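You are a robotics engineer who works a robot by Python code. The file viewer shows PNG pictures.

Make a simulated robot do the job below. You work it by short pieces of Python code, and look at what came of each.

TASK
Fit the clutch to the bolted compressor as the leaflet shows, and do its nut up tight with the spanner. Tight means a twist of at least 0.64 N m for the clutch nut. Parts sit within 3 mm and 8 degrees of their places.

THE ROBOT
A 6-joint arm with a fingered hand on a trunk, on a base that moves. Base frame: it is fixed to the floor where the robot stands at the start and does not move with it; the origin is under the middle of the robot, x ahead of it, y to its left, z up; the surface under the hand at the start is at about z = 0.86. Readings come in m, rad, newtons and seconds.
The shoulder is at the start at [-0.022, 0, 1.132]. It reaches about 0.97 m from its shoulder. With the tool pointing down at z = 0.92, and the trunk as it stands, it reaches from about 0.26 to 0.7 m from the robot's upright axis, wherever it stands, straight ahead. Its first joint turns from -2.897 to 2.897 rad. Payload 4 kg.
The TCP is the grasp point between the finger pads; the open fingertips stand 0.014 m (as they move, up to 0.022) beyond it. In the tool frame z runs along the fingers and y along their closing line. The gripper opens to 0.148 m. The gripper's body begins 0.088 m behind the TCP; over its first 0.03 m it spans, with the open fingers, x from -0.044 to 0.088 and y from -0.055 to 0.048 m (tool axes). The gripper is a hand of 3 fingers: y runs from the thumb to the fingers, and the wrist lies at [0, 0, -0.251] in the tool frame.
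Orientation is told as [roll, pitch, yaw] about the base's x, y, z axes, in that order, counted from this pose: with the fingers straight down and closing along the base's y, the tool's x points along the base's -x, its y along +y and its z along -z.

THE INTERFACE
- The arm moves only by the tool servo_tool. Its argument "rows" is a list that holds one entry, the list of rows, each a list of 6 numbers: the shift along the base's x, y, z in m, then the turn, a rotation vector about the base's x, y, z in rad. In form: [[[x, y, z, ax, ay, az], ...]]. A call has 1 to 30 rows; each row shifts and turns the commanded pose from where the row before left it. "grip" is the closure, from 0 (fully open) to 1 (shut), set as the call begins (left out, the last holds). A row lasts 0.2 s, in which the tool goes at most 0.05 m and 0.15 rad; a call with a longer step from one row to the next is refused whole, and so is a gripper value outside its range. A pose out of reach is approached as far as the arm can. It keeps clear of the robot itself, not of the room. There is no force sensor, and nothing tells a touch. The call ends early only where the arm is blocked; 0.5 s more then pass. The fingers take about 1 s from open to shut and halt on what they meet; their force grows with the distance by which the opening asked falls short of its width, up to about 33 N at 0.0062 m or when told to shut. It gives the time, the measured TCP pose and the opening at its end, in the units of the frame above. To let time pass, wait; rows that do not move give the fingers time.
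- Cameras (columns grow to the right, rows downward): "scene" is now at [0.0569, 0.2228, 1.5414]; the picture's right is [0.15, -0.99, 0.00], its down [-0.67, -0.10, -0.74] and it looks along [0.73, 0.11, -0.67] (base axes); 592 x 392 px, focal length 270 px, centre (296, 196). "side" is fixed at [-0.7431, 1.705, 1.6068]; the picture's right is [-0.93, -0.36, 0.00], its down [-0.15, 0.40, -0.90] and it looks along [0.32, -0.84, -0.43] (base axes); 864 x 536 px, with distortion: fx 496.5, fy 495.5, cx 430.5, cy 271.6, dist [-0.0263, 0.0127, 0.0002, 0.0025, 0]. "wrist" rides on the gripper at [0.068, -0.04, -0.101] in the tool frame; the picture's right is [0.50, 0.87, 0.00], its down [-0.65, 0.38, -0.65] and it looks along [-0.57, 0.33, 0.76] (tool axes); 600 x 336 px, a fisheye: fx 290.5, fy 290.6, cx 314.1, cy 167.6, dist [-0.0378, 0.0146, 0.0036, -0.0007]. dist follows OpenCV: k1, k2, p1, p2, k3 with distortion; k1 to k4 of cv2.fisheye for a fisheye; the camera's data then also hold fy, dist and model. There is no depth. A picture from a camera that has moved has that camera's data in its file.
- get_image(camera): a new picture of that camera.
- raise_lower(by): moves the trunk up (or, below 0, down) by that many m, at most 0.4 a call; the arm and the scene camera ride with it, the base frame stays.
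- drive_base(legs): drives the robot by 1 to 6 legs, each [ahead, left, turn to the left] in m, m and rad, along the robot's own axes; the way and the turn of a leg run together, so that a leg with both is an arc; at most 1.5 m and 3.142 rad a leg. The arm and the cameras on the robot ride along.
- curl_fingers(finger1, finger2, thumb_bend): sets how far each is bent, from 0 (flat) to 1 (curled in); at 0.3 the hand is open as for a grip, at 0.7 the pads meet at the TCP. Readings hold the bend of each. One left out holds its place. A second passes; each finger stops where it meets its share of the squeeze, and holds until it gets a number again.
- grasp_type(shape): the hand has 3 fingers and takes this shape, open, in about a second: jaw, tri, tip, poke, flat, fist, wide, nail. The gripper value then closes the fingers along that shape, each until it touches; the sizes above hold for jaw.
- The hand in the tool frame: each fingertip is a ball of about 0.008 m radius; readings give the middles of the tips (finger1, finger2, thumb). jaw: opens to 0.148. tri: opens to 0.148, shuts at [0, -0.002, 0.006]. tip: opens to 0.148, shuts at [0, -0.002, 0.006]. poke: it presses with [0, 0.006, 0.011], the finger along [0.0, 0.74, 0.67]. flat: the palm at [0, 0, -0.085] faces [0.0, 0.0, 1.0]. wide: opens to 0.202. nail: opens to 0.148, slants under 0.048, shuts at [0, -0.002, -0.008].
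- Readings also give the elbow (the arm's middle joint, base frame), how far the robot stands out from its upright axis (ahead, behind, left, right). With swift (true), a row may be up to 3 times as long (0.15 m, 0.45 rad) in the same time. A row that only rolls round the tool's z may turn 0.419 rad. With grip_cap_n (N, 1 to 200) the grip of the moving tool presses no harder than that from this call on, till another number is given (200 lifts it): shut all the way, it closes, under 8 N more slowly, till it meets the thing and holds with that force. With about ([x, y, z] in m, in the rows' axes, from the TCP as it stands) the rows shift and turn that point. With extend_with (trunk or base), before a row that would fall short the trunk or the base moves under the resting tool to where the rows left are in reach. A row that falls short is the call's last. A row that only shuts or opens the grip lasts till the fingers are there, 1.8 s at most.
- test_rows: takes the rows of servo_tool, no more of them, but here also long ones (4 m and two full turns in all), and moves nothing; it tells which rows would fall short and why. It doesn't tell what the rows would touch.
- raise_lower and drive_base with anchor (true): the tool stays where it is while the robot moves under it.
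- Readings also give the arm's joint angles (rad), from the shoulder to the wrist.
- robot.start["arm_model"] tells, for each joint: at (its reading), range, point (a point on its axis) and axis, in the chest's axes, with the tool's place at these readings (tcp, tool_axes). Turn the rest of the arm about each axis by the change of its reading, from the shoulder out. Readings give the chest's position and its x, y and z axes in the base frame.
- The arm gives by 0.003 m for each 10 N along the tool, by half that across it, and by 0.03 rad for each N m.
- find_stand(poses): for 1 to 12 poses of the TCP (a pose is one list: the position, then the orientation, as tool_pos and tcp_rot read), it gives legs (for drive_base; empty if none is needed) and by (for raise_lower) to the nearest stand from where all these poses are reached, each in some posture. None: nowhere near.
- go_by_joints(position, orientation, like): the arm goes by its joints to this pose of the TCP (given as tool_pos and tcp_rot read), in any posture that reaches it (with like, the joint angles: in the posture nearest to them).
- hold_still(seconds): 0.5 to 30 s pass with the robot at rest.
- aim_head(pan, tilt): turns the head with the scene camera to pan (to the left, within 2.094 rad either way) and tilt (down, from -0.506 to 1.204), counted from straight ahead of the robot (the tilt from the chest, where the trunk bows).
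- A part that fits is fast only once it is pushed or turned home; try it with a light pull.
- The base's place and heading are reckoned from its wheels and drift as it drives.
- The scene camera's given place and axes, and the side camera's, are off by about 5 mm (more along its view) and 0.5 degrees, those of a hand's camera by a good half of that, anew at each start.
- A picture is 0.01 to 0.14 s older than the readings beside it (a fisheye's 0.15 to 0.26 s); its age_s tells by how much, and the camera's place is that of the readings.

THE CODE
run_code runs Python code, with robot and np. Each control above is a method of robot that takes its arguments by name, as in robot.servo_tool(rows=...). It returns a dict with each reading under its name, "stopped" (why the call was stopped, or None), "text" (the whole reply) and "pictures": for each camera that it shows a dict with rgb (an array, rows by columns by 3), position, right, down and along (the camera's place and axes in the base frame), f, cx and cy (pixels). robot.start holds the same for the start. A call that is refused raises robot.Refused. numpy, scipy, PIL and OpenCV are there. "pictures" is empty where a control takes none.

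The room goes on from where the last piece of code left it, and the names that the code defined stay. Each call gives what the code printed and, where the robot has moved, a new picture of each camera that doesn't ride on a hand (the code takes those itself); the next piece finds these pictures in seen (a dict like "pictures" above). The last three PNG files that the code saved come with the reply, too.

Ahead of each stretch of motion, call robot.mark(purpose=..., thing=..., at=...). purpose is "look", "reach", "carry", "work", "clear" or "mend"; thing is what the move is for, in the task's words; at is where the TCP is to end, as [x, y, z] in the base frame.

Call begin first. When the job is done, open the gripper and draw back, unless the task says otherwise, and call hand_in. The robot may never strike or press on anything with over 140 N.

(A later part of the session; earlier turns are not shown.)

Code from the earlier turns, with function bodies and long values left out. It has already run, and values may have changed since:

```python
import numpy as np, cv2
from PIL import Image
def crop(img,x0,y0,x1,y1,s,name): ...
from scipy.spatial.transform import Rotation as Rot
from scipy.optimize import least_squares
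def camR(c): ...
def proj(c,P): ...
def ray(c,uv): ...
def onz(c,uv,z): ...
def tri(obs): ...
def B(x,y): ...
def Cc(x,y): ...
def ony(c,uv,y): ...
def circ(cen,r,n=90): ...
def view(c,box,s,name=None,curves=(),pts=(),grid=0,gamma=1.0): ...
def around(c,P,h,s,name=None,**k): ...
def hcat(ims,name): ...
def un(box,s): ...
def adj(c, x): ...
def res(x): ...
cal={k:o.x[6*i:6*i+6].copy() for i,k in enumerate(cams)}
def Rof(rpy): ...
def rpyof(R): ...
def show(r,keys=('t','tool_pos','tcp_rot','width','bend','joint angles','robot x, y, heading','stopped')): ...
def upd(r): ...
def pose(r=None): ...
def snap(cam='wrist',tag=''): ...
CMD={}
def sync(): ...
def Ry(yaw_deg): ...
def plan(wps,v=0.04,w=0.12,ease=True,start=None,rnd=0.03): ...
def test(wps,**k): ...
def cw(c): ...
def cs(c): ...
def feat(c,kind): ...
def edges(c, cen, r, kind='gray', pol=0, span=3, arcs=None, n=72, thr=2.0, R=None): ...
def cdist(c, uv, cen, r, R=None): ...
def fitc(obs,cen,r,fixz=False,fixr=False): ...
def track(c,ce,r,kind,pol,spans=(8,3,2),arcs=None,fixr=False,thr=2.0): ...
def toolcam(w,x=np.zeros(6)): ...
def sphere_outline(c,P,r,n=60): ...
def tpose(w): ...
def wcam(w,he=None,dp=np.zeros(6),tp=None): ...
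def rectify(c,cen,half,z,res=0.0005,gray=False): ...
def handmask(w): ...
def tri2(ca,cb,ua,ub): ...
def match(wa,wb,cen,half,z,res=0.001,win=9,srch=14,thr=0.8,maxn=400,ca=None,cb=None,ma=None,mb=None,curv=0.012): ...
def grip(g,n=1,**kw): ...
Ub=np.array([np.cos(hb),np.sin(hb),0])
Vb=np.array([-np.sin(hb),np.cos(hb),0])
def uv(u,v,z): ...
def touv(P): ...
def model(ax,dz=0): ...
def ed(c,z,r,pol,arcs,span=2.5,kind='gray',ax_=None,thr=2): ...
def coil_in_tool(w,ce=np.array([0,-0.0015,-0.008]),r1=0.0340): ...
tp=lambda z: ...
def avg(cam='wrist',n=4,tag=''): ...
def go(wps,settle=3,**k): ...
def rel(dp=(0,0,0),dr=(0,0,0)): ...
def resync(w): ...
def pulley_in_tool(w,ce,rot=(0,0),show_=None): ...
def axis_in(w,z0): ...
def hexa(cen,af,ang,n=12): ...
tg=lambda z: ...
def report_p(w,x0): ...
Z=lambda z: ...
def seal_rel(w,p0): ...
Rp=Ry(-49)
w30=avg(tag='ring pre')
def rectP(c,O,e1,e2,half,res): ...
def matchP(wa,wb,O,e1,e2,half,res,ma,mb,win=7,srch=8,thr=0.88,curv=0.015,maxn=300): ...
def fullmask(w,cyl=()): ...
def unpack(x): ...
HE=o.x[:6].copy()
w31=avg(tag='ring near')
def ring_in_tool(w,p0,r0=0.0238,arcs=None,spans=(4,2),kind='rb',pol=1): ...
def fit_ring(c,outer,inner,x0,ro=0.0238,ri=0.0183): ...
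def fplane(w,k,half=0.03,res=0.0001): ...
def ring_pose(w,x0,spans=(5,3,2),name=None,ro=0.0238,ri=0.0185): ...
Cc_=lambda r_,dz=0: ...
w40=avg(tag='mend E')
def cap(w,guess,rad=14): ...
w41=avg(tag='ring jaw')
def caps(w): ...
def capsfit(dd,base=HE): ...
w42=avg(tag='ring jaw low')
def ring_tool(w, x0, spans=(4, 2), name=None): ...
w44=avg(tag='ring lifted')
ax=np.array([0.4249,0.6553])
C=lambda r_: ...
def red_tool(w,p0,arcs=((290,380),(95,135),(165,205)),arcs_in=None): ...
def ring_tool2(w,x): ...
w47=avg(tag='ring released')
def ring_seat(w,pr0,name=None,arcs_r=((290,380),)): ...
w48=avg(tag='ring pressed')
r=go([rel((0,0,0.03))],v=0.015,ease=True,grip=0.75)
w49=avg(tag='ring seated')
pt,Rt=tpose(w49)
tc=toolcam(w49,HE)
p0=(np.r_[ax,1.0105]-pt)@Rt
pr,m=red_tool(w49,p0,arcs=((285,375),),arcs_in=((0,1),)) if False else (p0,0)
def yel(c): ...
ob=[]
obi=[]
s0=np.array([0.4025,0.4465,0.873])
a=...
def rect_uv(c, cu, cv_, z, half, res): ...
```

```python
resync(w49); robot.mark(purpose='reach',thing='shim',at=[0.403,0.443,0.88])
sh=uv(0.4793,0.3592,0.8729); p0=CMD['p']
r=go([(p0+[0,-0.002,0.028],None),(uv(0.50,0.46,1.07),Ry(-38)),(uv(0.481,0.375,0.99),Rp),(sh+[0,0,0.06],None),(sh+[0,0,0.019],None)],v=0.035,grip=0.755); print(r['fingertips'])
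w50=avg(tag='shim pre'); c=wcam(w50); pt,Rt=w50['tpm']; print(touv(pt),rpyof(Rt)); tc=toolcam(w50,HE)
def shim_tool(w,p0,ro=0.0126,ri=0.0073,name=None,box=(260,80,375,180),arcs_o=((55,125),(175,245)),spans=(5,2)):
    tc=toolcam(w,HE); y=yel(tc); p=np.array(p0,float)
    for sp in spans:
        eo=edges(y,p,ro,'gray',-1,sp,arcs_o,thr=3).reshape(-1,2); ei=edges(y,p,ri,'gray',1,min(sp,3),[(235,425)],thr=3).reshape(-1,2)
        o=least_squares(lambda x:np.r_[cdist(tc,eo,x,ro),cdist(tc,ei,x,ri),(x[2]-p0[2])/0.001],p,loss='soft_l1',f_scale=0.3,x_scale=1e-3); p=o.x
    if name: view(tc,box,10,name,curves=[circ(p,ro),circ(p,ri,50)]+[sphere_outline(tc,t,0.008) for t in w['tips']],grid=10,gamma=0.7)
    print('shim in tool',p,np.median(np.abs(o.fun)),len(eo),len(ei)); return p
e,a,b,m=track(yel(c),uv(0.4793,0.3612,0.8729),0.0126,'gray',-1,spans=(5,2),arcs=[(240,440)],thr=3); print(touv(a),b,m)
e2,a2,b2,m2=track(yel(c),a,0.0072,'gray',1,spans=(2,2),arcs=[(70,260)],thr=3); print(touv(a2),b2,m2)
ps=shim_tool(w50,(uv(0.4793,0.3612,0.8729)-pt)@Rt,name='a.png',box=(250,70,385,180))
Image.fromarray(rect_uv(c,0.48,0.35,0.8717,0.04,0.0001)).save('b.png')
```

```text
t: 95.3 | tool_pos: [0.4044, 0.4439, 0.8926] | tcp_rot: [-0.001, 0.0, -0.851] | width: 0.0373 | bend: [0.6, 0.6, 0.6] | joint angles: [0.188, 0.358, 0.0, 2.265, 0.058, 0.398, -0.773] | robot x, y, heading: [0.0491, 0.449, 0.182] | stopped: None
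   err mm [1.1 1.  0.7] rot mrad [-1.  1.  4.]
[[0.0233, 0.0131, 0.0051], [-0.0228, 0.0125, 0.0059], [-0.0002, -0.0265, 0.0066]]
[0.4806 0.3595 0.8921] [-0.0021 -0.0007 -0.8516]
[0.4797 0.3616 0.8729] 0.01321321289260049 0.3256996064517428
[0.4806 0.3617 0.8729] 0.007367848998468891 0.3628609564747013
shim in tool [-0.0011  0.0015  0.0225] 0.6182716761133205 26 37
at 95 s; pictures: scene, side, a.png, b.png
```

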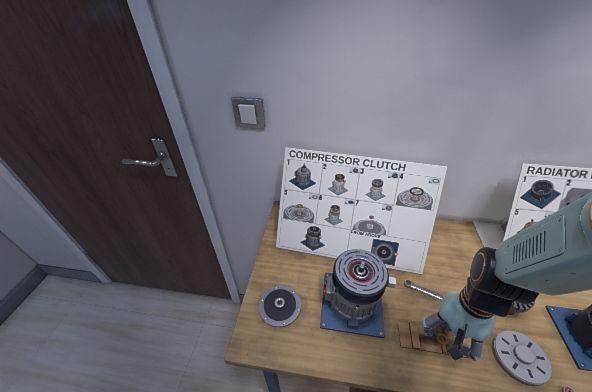

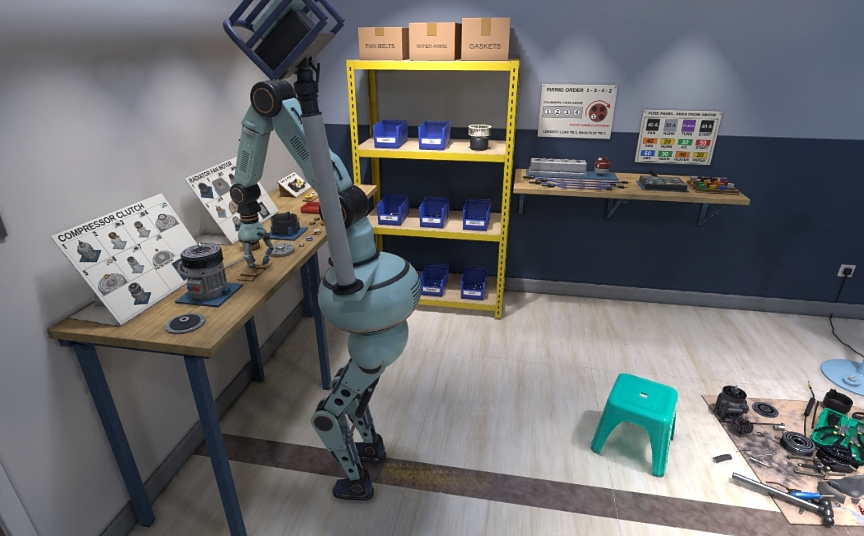

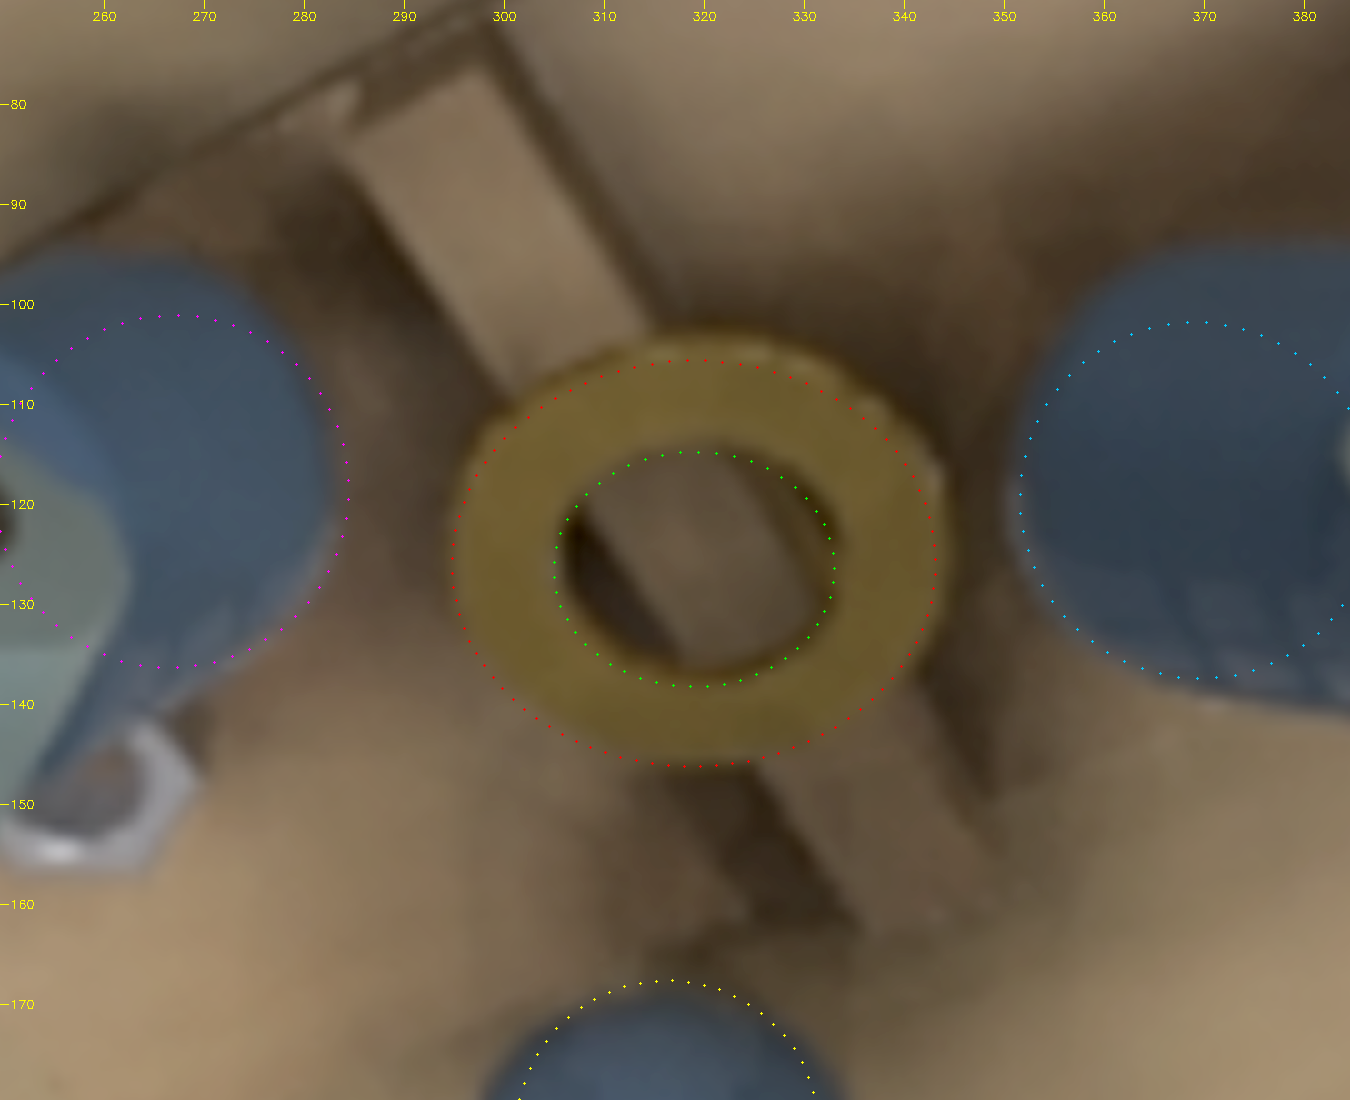

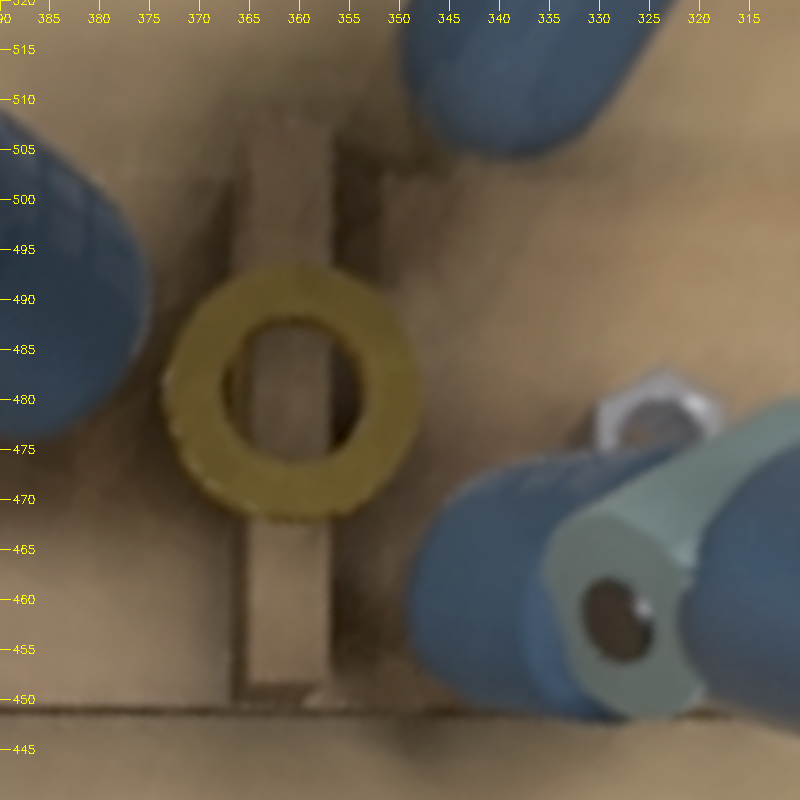

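```python
resync(w50)
r=go([(uv(0.4800,0.3592,0.8806),Rp)],v=0.005)
w51=avg(tag='shim at'); c=wcam(w51); pt,Rt=w51['tpm']; print(touv(pt),[touv(pt+Rt@np.array(t)) for t in w51['tips']])
Image.fromarray(rect_uv(c,0.48,0.36,0.8717,0.04,0.0001)).save('b.png')
ps=shim_tool(w51,(uv(0.4799,0.3612,0.8729)-pt)@Rt,ro=0.0128,ri=0.0073,name='a.png',box=(250,80,385,190))
```

```text
t: 96.8 | tool_pos: [0.404, 0.4435, 0.8802] | tcp_rot: [-0.003, 0.001, -0.86] | width: 0.0373 | bend: [0.6, 0.6, 0.6] | joint angles: [0.188, 0.387, 0.0, 2.269, 0.061, 0.365, -0.77] | robot x, y, heading: [0.0491, 0.449, 0.182] | stopped: None
   err mm [ 0.   0.5 -0.4] rot mrad [-1.  3. -5.]
[0.4799 0.3598 0.8796] [array([0.4797, 0.3865, 0.8745]), array([0.5021, 0.3462, 0.8737]), array([0.457 , 0.3464, 0.8731])]
shim in tool [0.0013 0.0014 0.0068] 0.7438283784476254 29 35
at 97 s; pictures: scene, side, b.png, a.png
```

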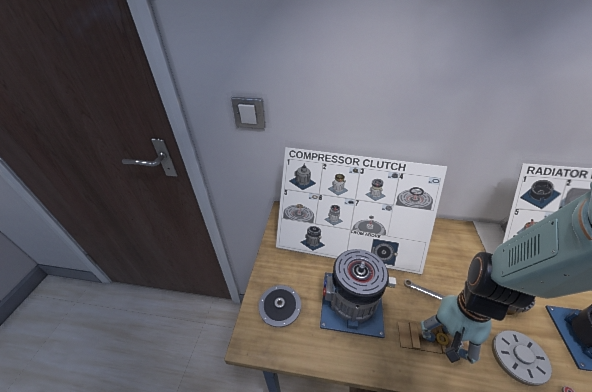

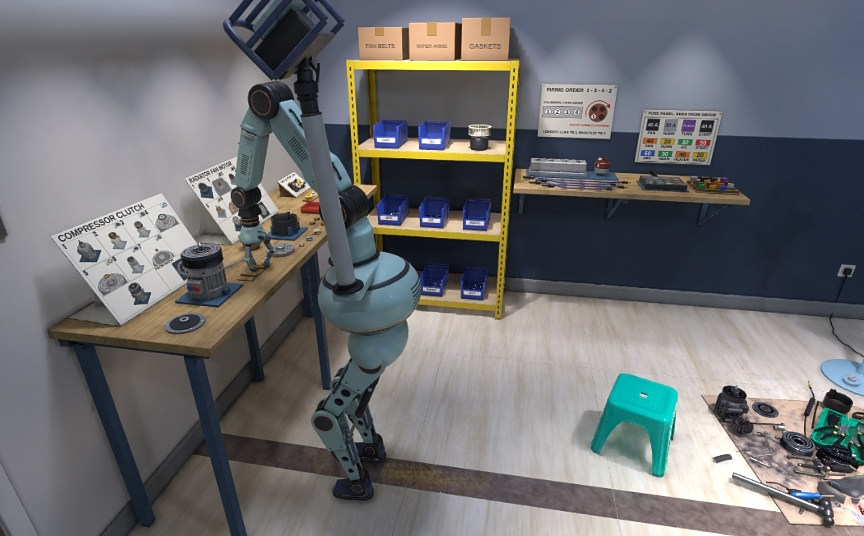

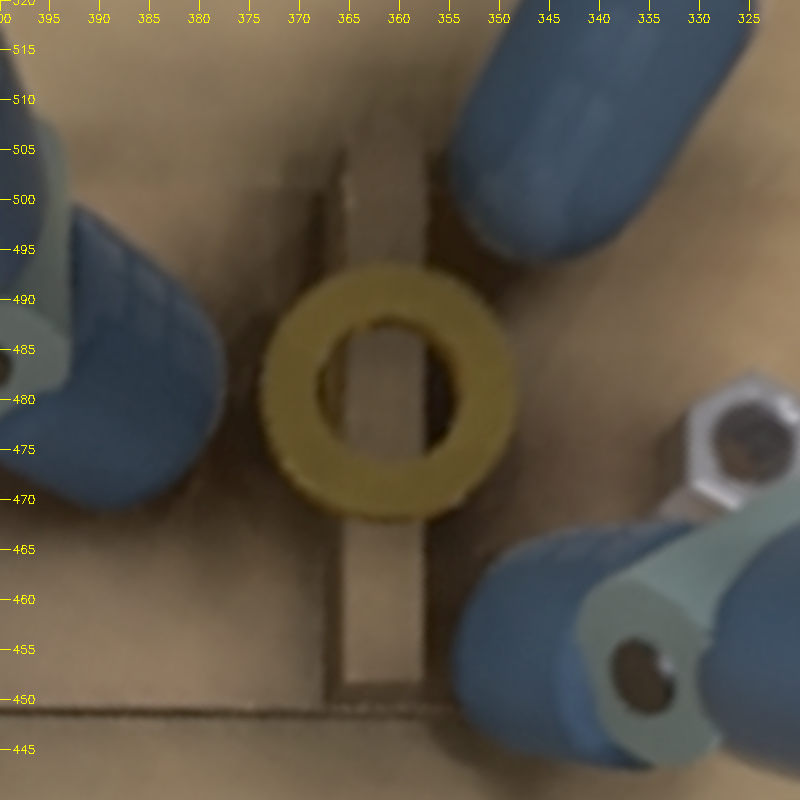

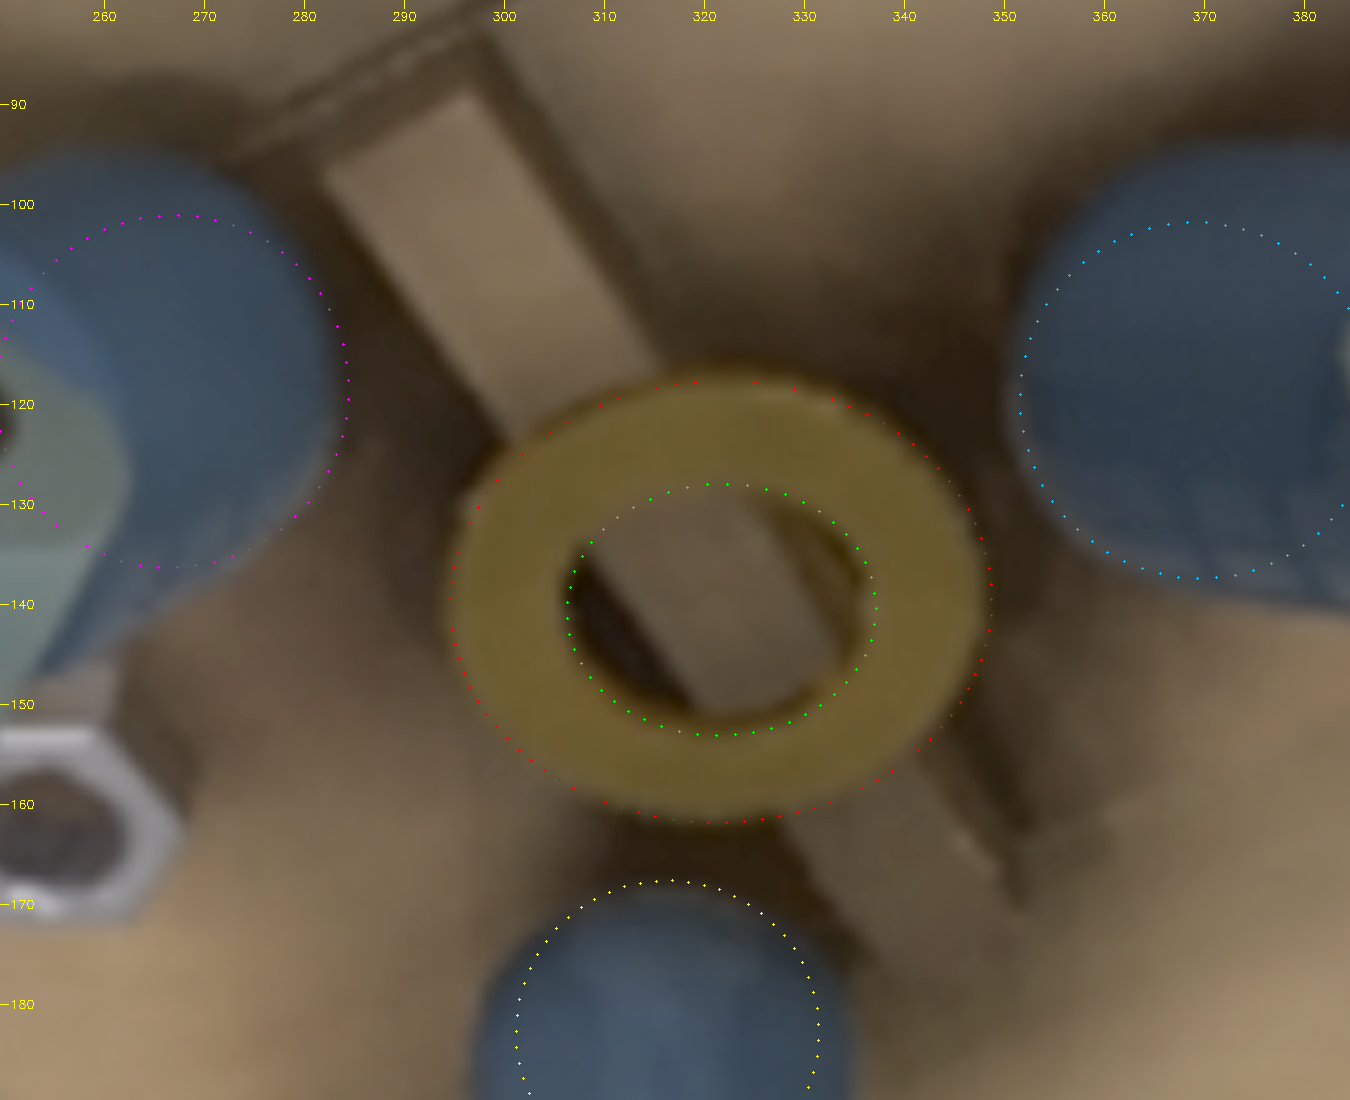

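```python
r=go([rel(uv(0,-0.0007,0.0005))],ease=False,settle=0,quiet=True)
r=grip(0.85,n=3,grip_cap_n=4)
w52=avg(tag='shim pinch'); print(touv(tpose(w52)[0]))
ps=shim_tool(w52,[0,0,0.007],ro=0.0128,ri=0.0073,name='a.png',box=(250,80,385,190),arcs_o=((65,115),(185,235)))
```

```text
t: 98.9 | tool_pos: [0.4028, 0.4411, 0.8808] | tcp_rot: [-0.003, 0.001, -0.86] | width: 0.0239 | bend: [0.65, 0.66, 0.63] | joint angles: [0.192, 0.386, 0.0, 2.271, 0.063, 0.365, -0.773] | robot x, y, heading: [0.0491, 0.449, 0.182] | stopped: None
   tips [[0.0148, 0.0088, 0.0043], [-0.0151, 0.0082, 0.0054], [0.0004, -0.0189, 0.005]]
[0.4782 0.3578 0.881 ]
shim in tool [-0.0057  0.0023  0.0157] 0.9167372822017313 21 32
at 99 s; pictures: scene, side, a.png
```

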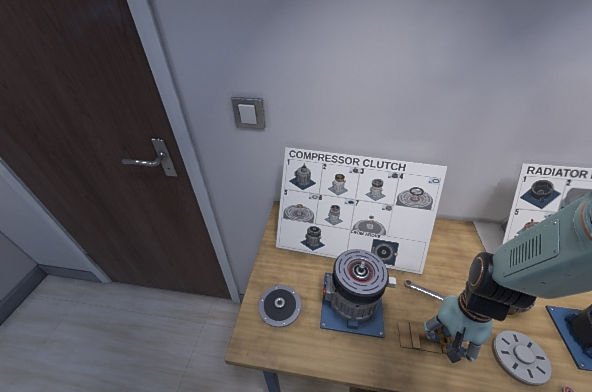

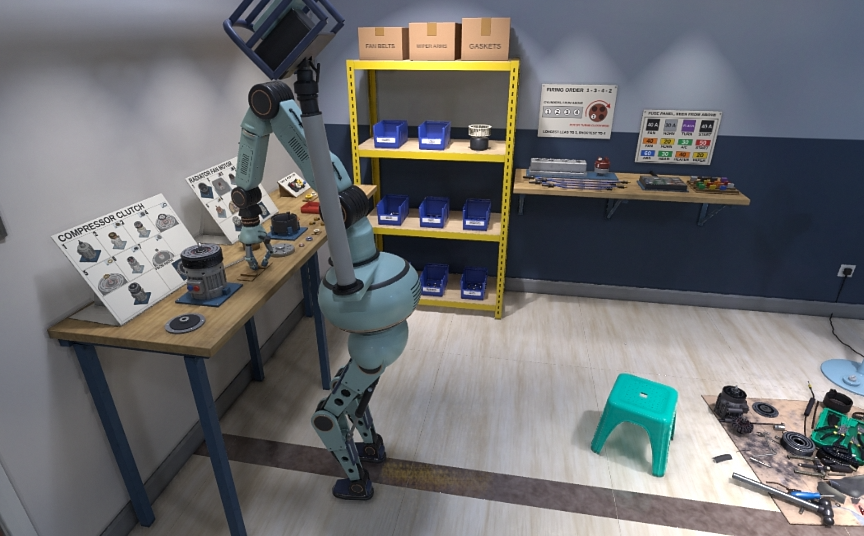

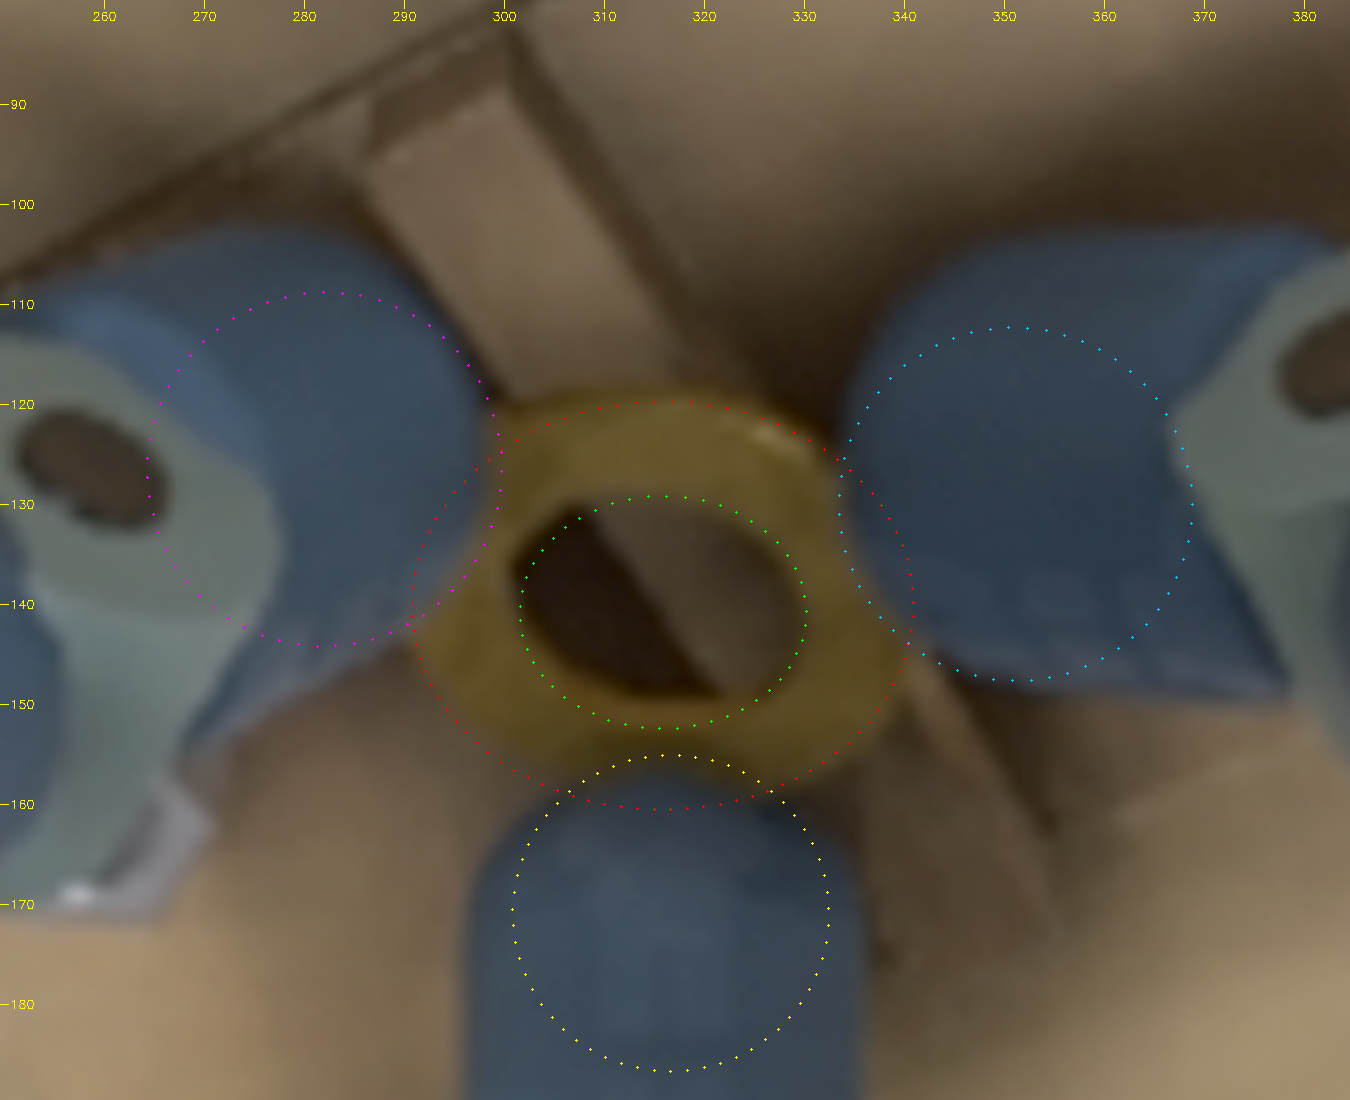

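```python
r=upd(robot.hold_still(seconds=0.5)); show(r); print(r['fingertips'])
w53=avg(n=6,tag='shim pinch 2'); tc=toolcam(w53,HE); pt,Rt=tpose(w53)
view(tc,(275,105,360,175),16,'a.png',grid=10,gamma=0.55)
s=avg('scene'); view(cs(s),(420,315,470,360),20,'b.png',gamma=0.6)
s=avg('side'); view(adj(s,cal['sd']),(240,250,280,280),22,'c.png',gamma=0.6)
```

```text
t: 99.4 | tool_pos: [0.4029, 0.4407, 0.8804] | tcp_rot: [-0.003, 0.001, -0.86] | width: 0.0225 | bend: [0.68, 0.67, 0.64] | joint angles: [0.192, 0.386, 0.0, 2.271, 0.063, 0.365, -0.773] | robot x, y, heading: [0.0491, 0.4489, 0.182] | stopped: None
[[0.0131, 0.0066, 0.0041], [-0.0131, 0.0069, 0.0038], [0.0002, -0.0163, 0.0053]]
at 99 s; pictures: scene, side, a.png, b.png, c.png
```

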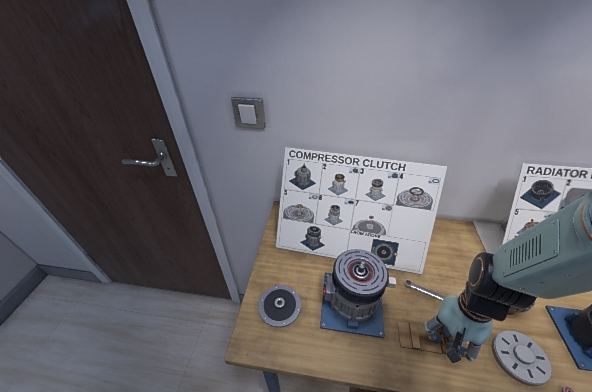

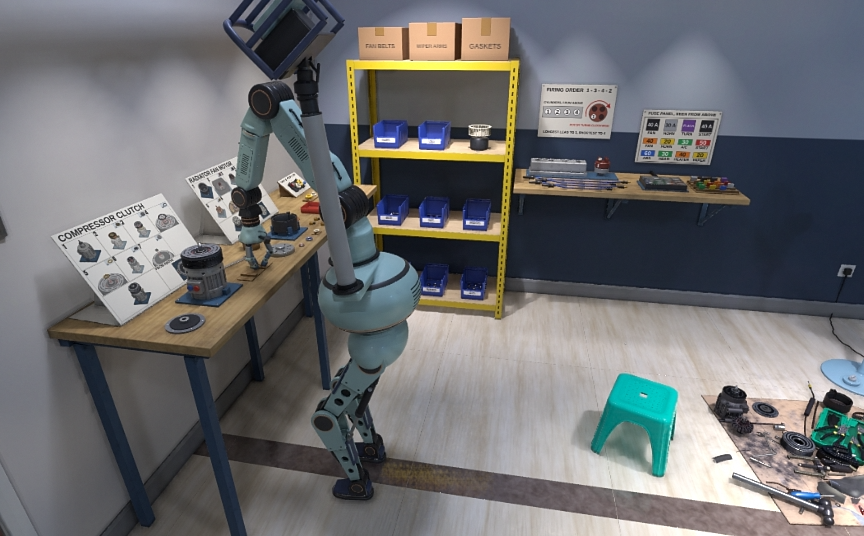

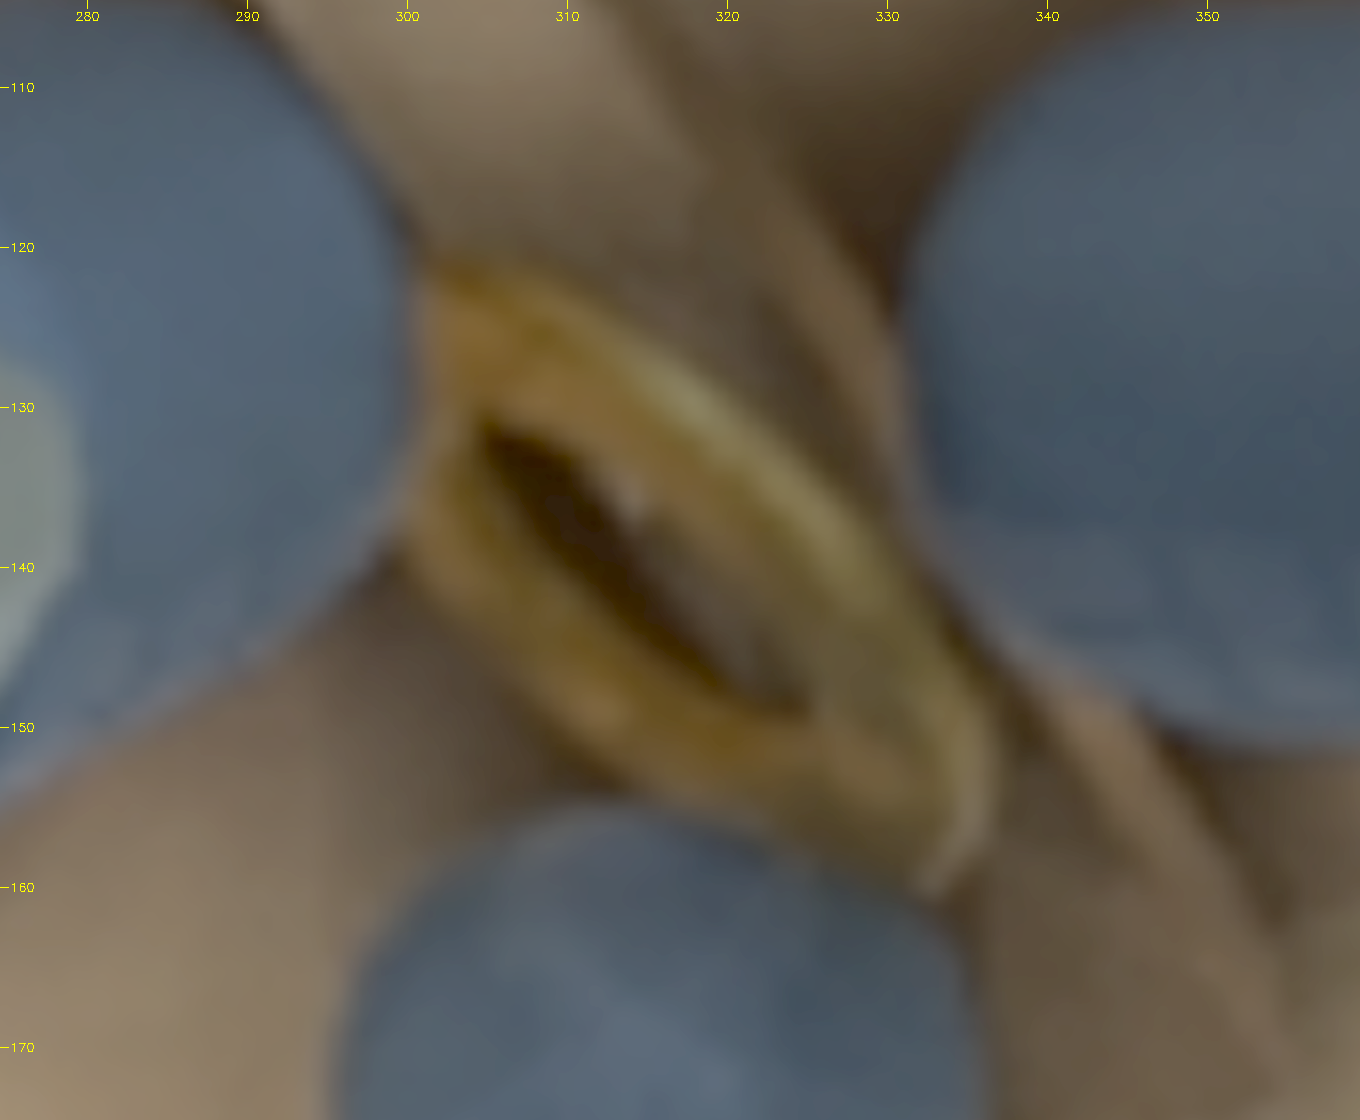

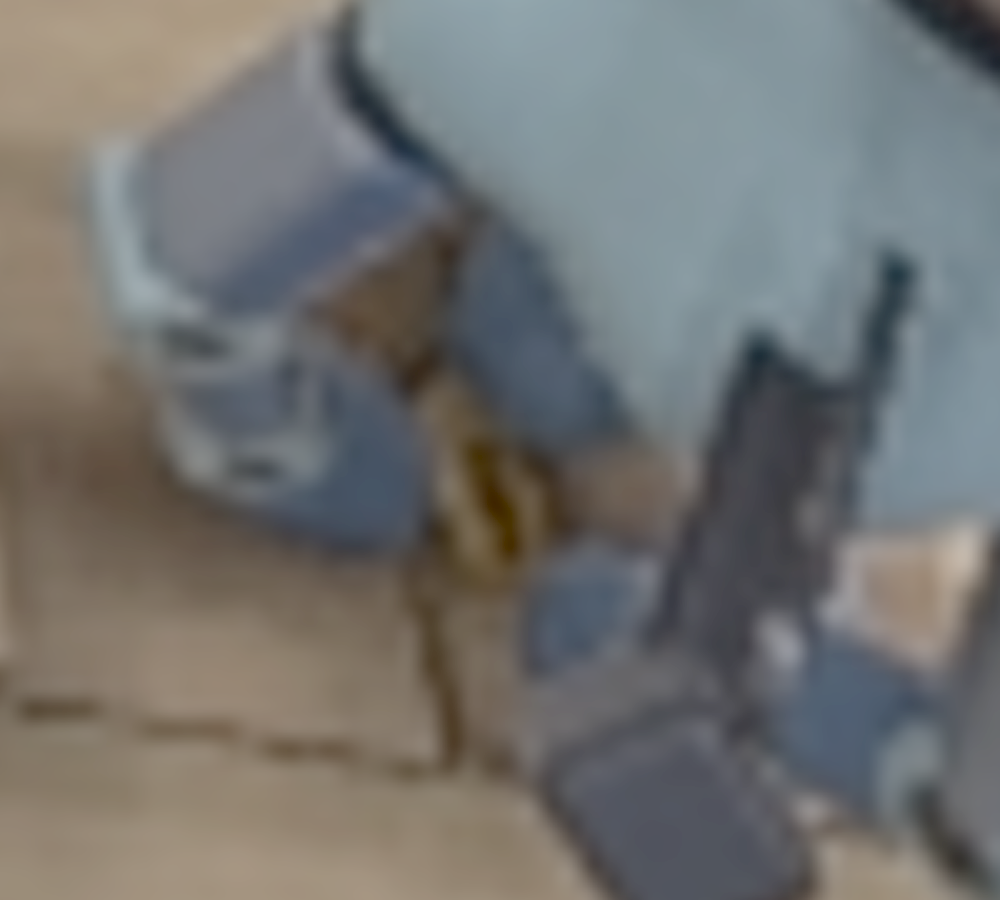

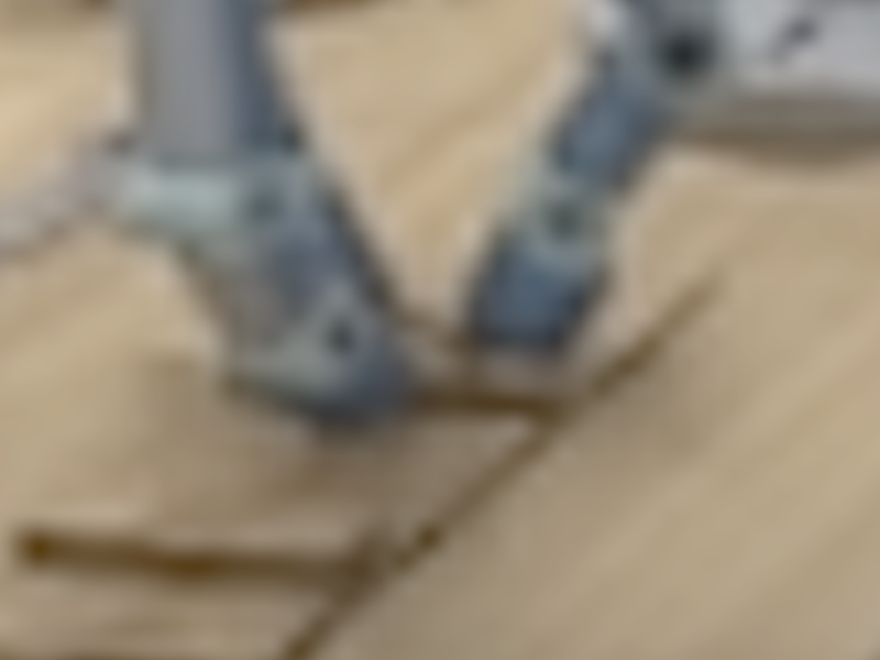

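```python
T16=un((275,105),16); c=wcam(w53)
o53=[T16(*p) for p in [(470,300),(545,318),(640,375),(740,455),(830,545),(900,640),(950,740),(960,820),(920,880),(800,850),(700,805),(600,760),(500,665),(425,565),(408,480)]]
i53=[T16(*p) for p in [(485,425),(560,438),(640,495),(720,565),(790,640),(845,720),(830,768),(750,770),(660,725),(570,650),(500,560),(470,480)]]
for x0 in ([0.403,0.441,0.871,0.8,0.15],[0.403,0.441,0.871,0.5,0.5],[0.403,0.441,0.871,-0.8,0.15]):
    x,cost,m=fit_ring(c,o53,i53,x0,0.0128,0.0073); R=Rot.from_rotvec([x[3],x[4],0]).as_matrix(); print(x,cost,m,touv(x[:3]),touv(R[:,2]))
    C_=x[:3]+circ([0,0,0],0.0128)@R.T; print('   low',touv(C_[C_[:,2].argmin()]),'high',touv(C_[C_[:,2].argmax()]))
pt,Rt=w53['tpm']; print('tips',[touv(pt+Rt@np.array(t)) for t in w53['tips']],touv(pt))
x,cost,m=fit_ring(c,o53,i53,[0.403,0.441,0.871,0.8,0.15],0.0128,0.0073); R=Rot.from_rotvec([x[3],x[4],0]).as_matrix()
Cc_=lambda r_,dz=0:x[:3]+(circ([0,0,dz],r_))@R.T
bar=np.vstack([[uv(u_,v_,0.8717) for u_ in np.linspace(0.4517,0.5075,100)] for v_ in (0.3572,0.3652)])
view(c,(275,90,365,185),12,'a.png',grid=10,gamma=0.55,curves=[Cc_(0.0128),Cc_(0.0073),Cc_(0.0128,-0.0013),bar])
```

```text
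[0.4077 0.4376 0.8659 0.7829 0.1049] 3.6593434997483705 0.31185255016546193 [0.4827 0.3532 0.8659] [-0.0396 -0.7092  0.7039]
   low [0.4818 0.3443 0.8568] high [0.4836 0.3622 0.875 ]
[0.4077 0.4376 0.8659 0.7829 0.1049] 3.6593434997694683 0.3118516454204111 [0.4827 0.3532 0.8659] [-0.0396 -0.7092  0.7039]
   low [0.4818 0.3443 0.8568] high [0.4836 0.3622 0.875 ]
[ 0.4071  0.4383  0.8662 -1.4045 -0.863 ] 6.650508949052856 0.6628369252040125 [0.4822 0.354  0.8662] [-0.3531  0.9324 -0.0776]
   low [0.4829 0.3532 0.8534] high [0.4815 0.3548 0.8789]
tips [array([0.4774, 0.3721, 0.8766]), array([0.4907, 0.3495, 0.8768]), array([0.464 , 0.3495, 0.8754])] [0.4782 0.3574 0.8807]
at 99 s; pictures: a.png
```

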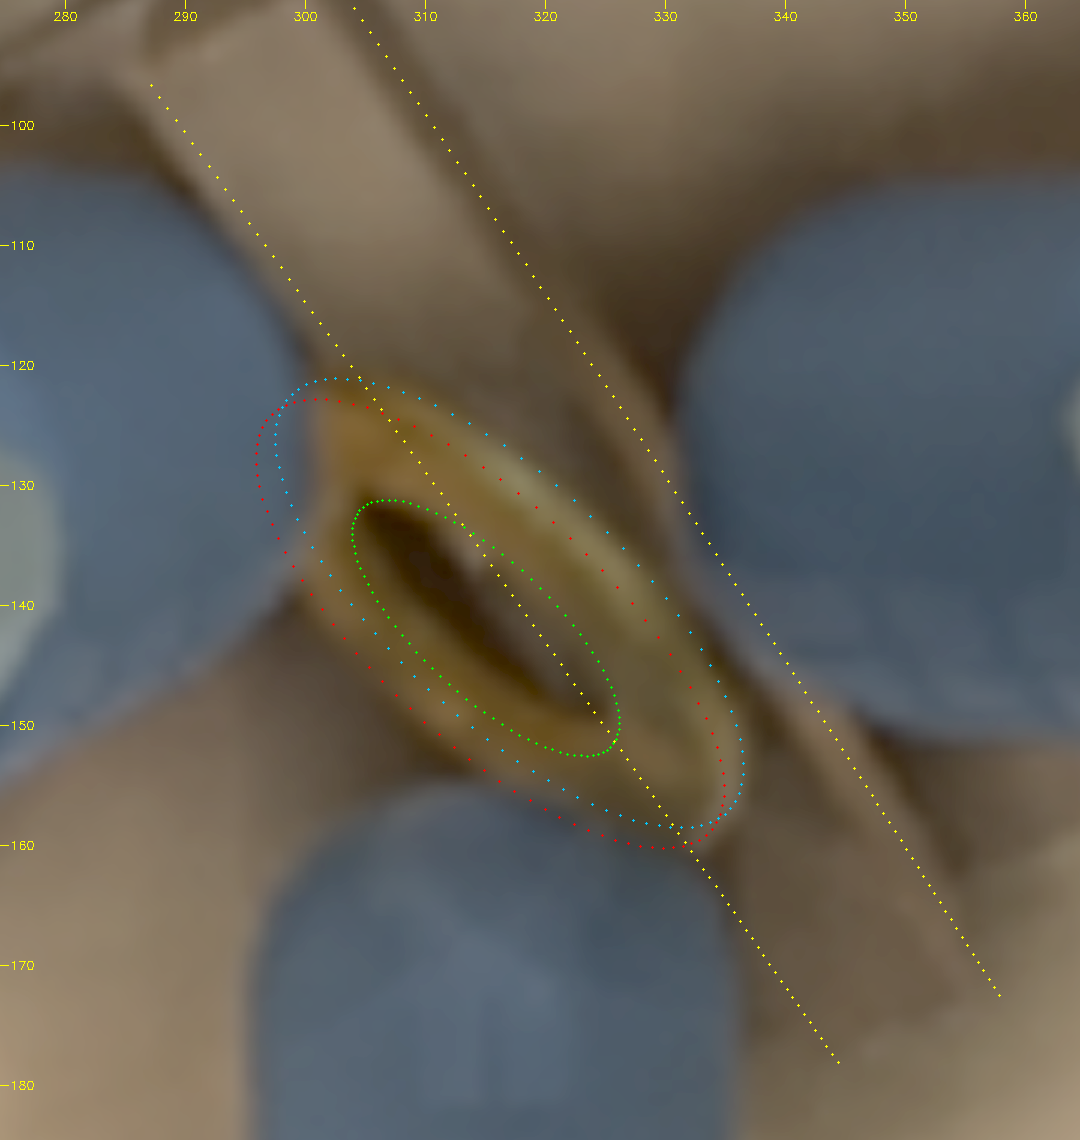

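```python
robot.mark(purpose='mend',thing='shim',at=[0.402,0.45,0.886])
r=upd(robot.curl_fingers(finger1=0.60)); show(r); print(r['fingertips'])
def shim_look(tag,n=6):
    w=avg(n=n,tag=tag); c=wcam(w); pt,Rt=w['tpm']; print('tcp',touv(pt),'tips',[touv(pt+Rt@np.array(t)) for t in w['tips']])
    bar=np.vstack([[uv(u_,v_,0.8717) for u_ in np.linspace(0.4517,0.5075,100)] for v_ in (0.3572,0.3652)])
    view(c,(260,80,375,190),10,'a.png',grid=10,gamma=0.55,curves=[bar])
    Image.fromarray(rect_uv(c,0.48,0.36,0.872,0.035,0.0001)).save('b.png'); return w
w54=shim_look('shim mend A')
```

```text
t: 100.3 | tool_pos: [0.4029, 0.4408, 0.8805] | tcp_rot: [-0.003, 0.001, -0.86] | width: 0.0158 | bend: [0.65, 0.67, 0.64] | joint angles: [0.192, 0.386, 0.0, 2.271, 0.061, 0.365, -0.773] | robot x, y, heading: [0.0491, 0.4489, 0.182] | stopped: None
[[0.016, 0.0102, 0.0055], [-0.0131, 0.0069, 0.0038], [0.0002, -0.0163, 0.0053]]
tcp [0.4782 0.3575 0.8807] tips [array([0.4791, 0.3765, 0.8752]), array([0.4907, 0.3496, 0.8769]), array([0.464 , 0.3496, 0.8755])]
at 100 s; pictures: scene, side, a.png, b.png
```

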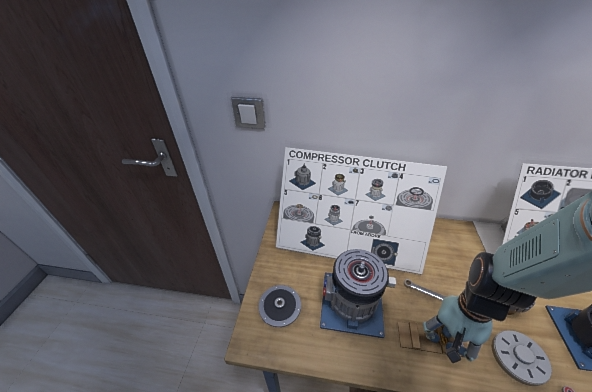

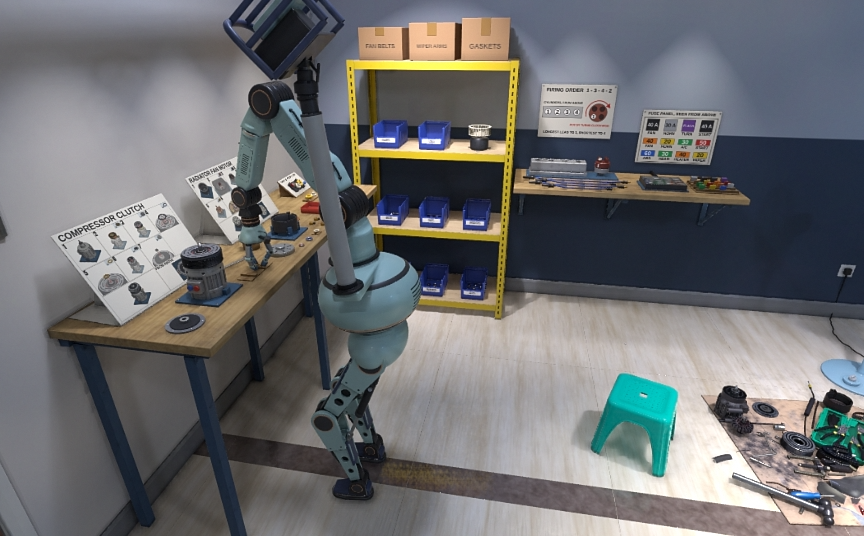

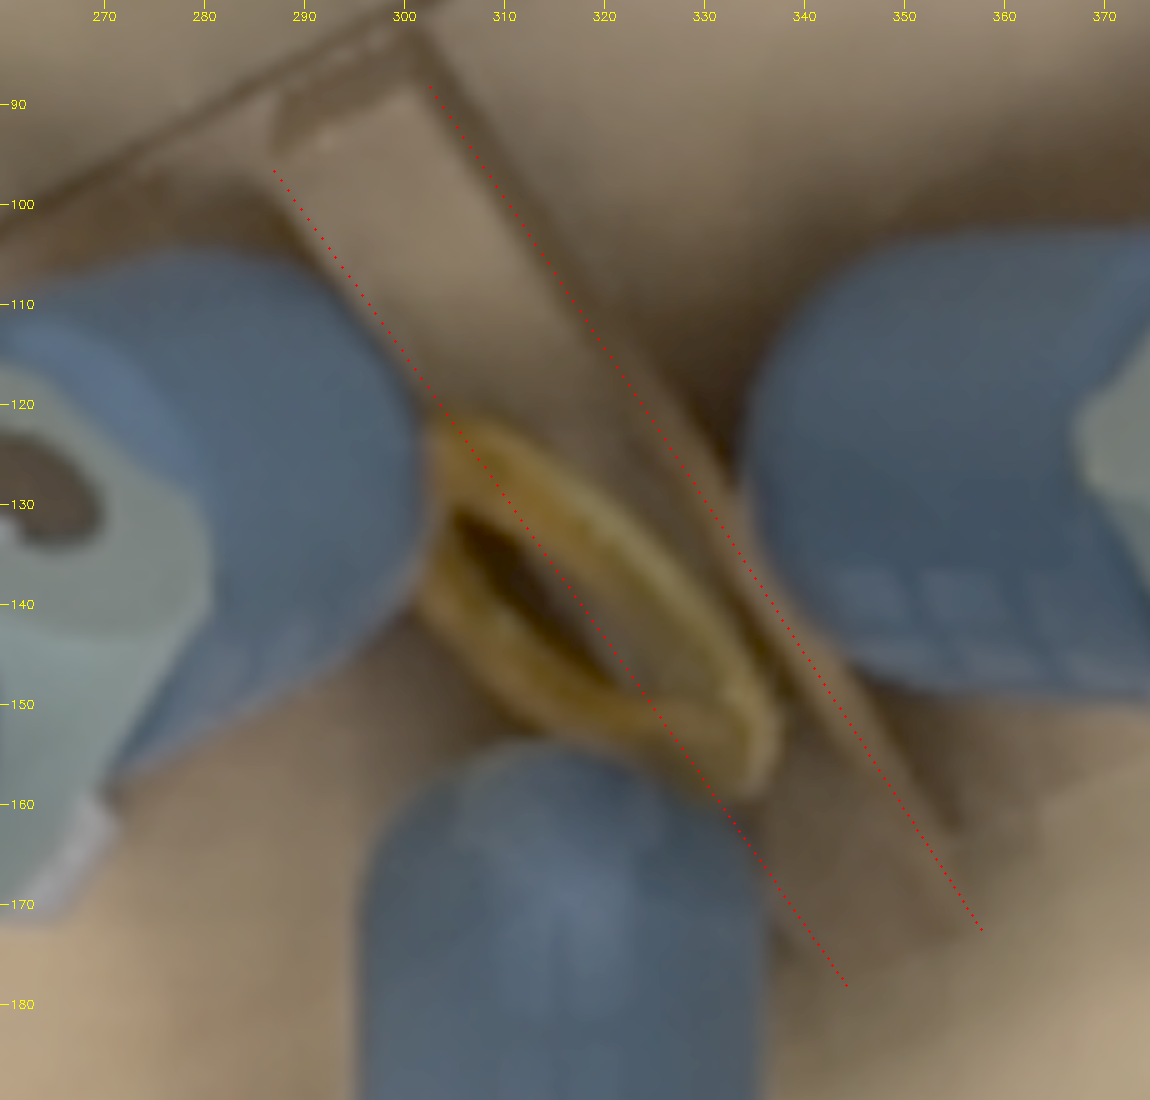

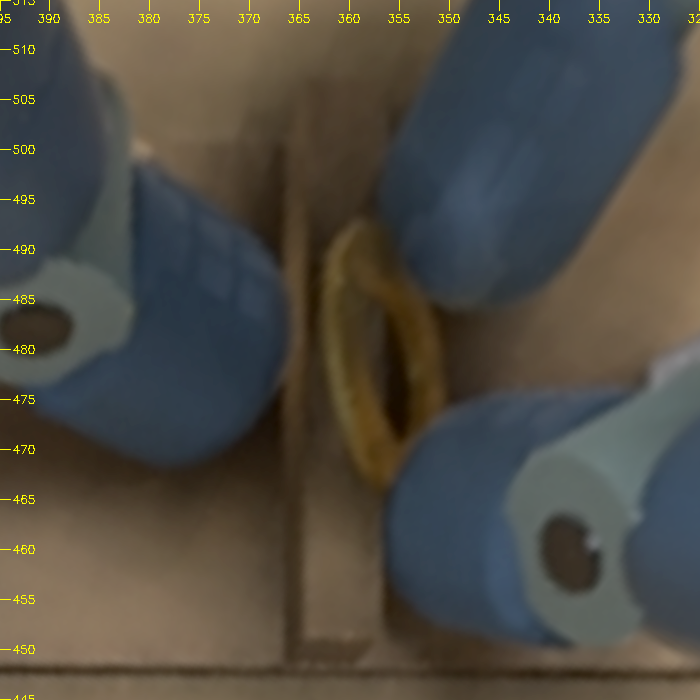

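```python
import inspect
w55=shim_look('w55')
Image.fromarray(w55['rgb']).resize((1200,672),Image.BICUBIC).save('c.png')
print(w55['tips'], [k for k in w55.keys()])
```

```text
tcp [0.4782 0.3575 0.8807] tips [array([0.4791, 0.3765, 0.8752]), array([0.4907, 0.3496, 0.8769]), array([0.464 , 0.3496, 0.8755])]
[[0.016, 0.0102, 0.0055], [-0.0131, 0.0069, 0.0038], [0.0002, -0.0163, 0.0053]] ['position', 'right', 'down', 'along', 'f', 'cx', 'cy', 'fy', 'dist', 'model', 'age_s', 'rgb', 'cam', 'tag', 'tp', 'tR', 'tips', 'idx', 'tpm']
at 100 s; pictures: a.png, b.png, c.png
```

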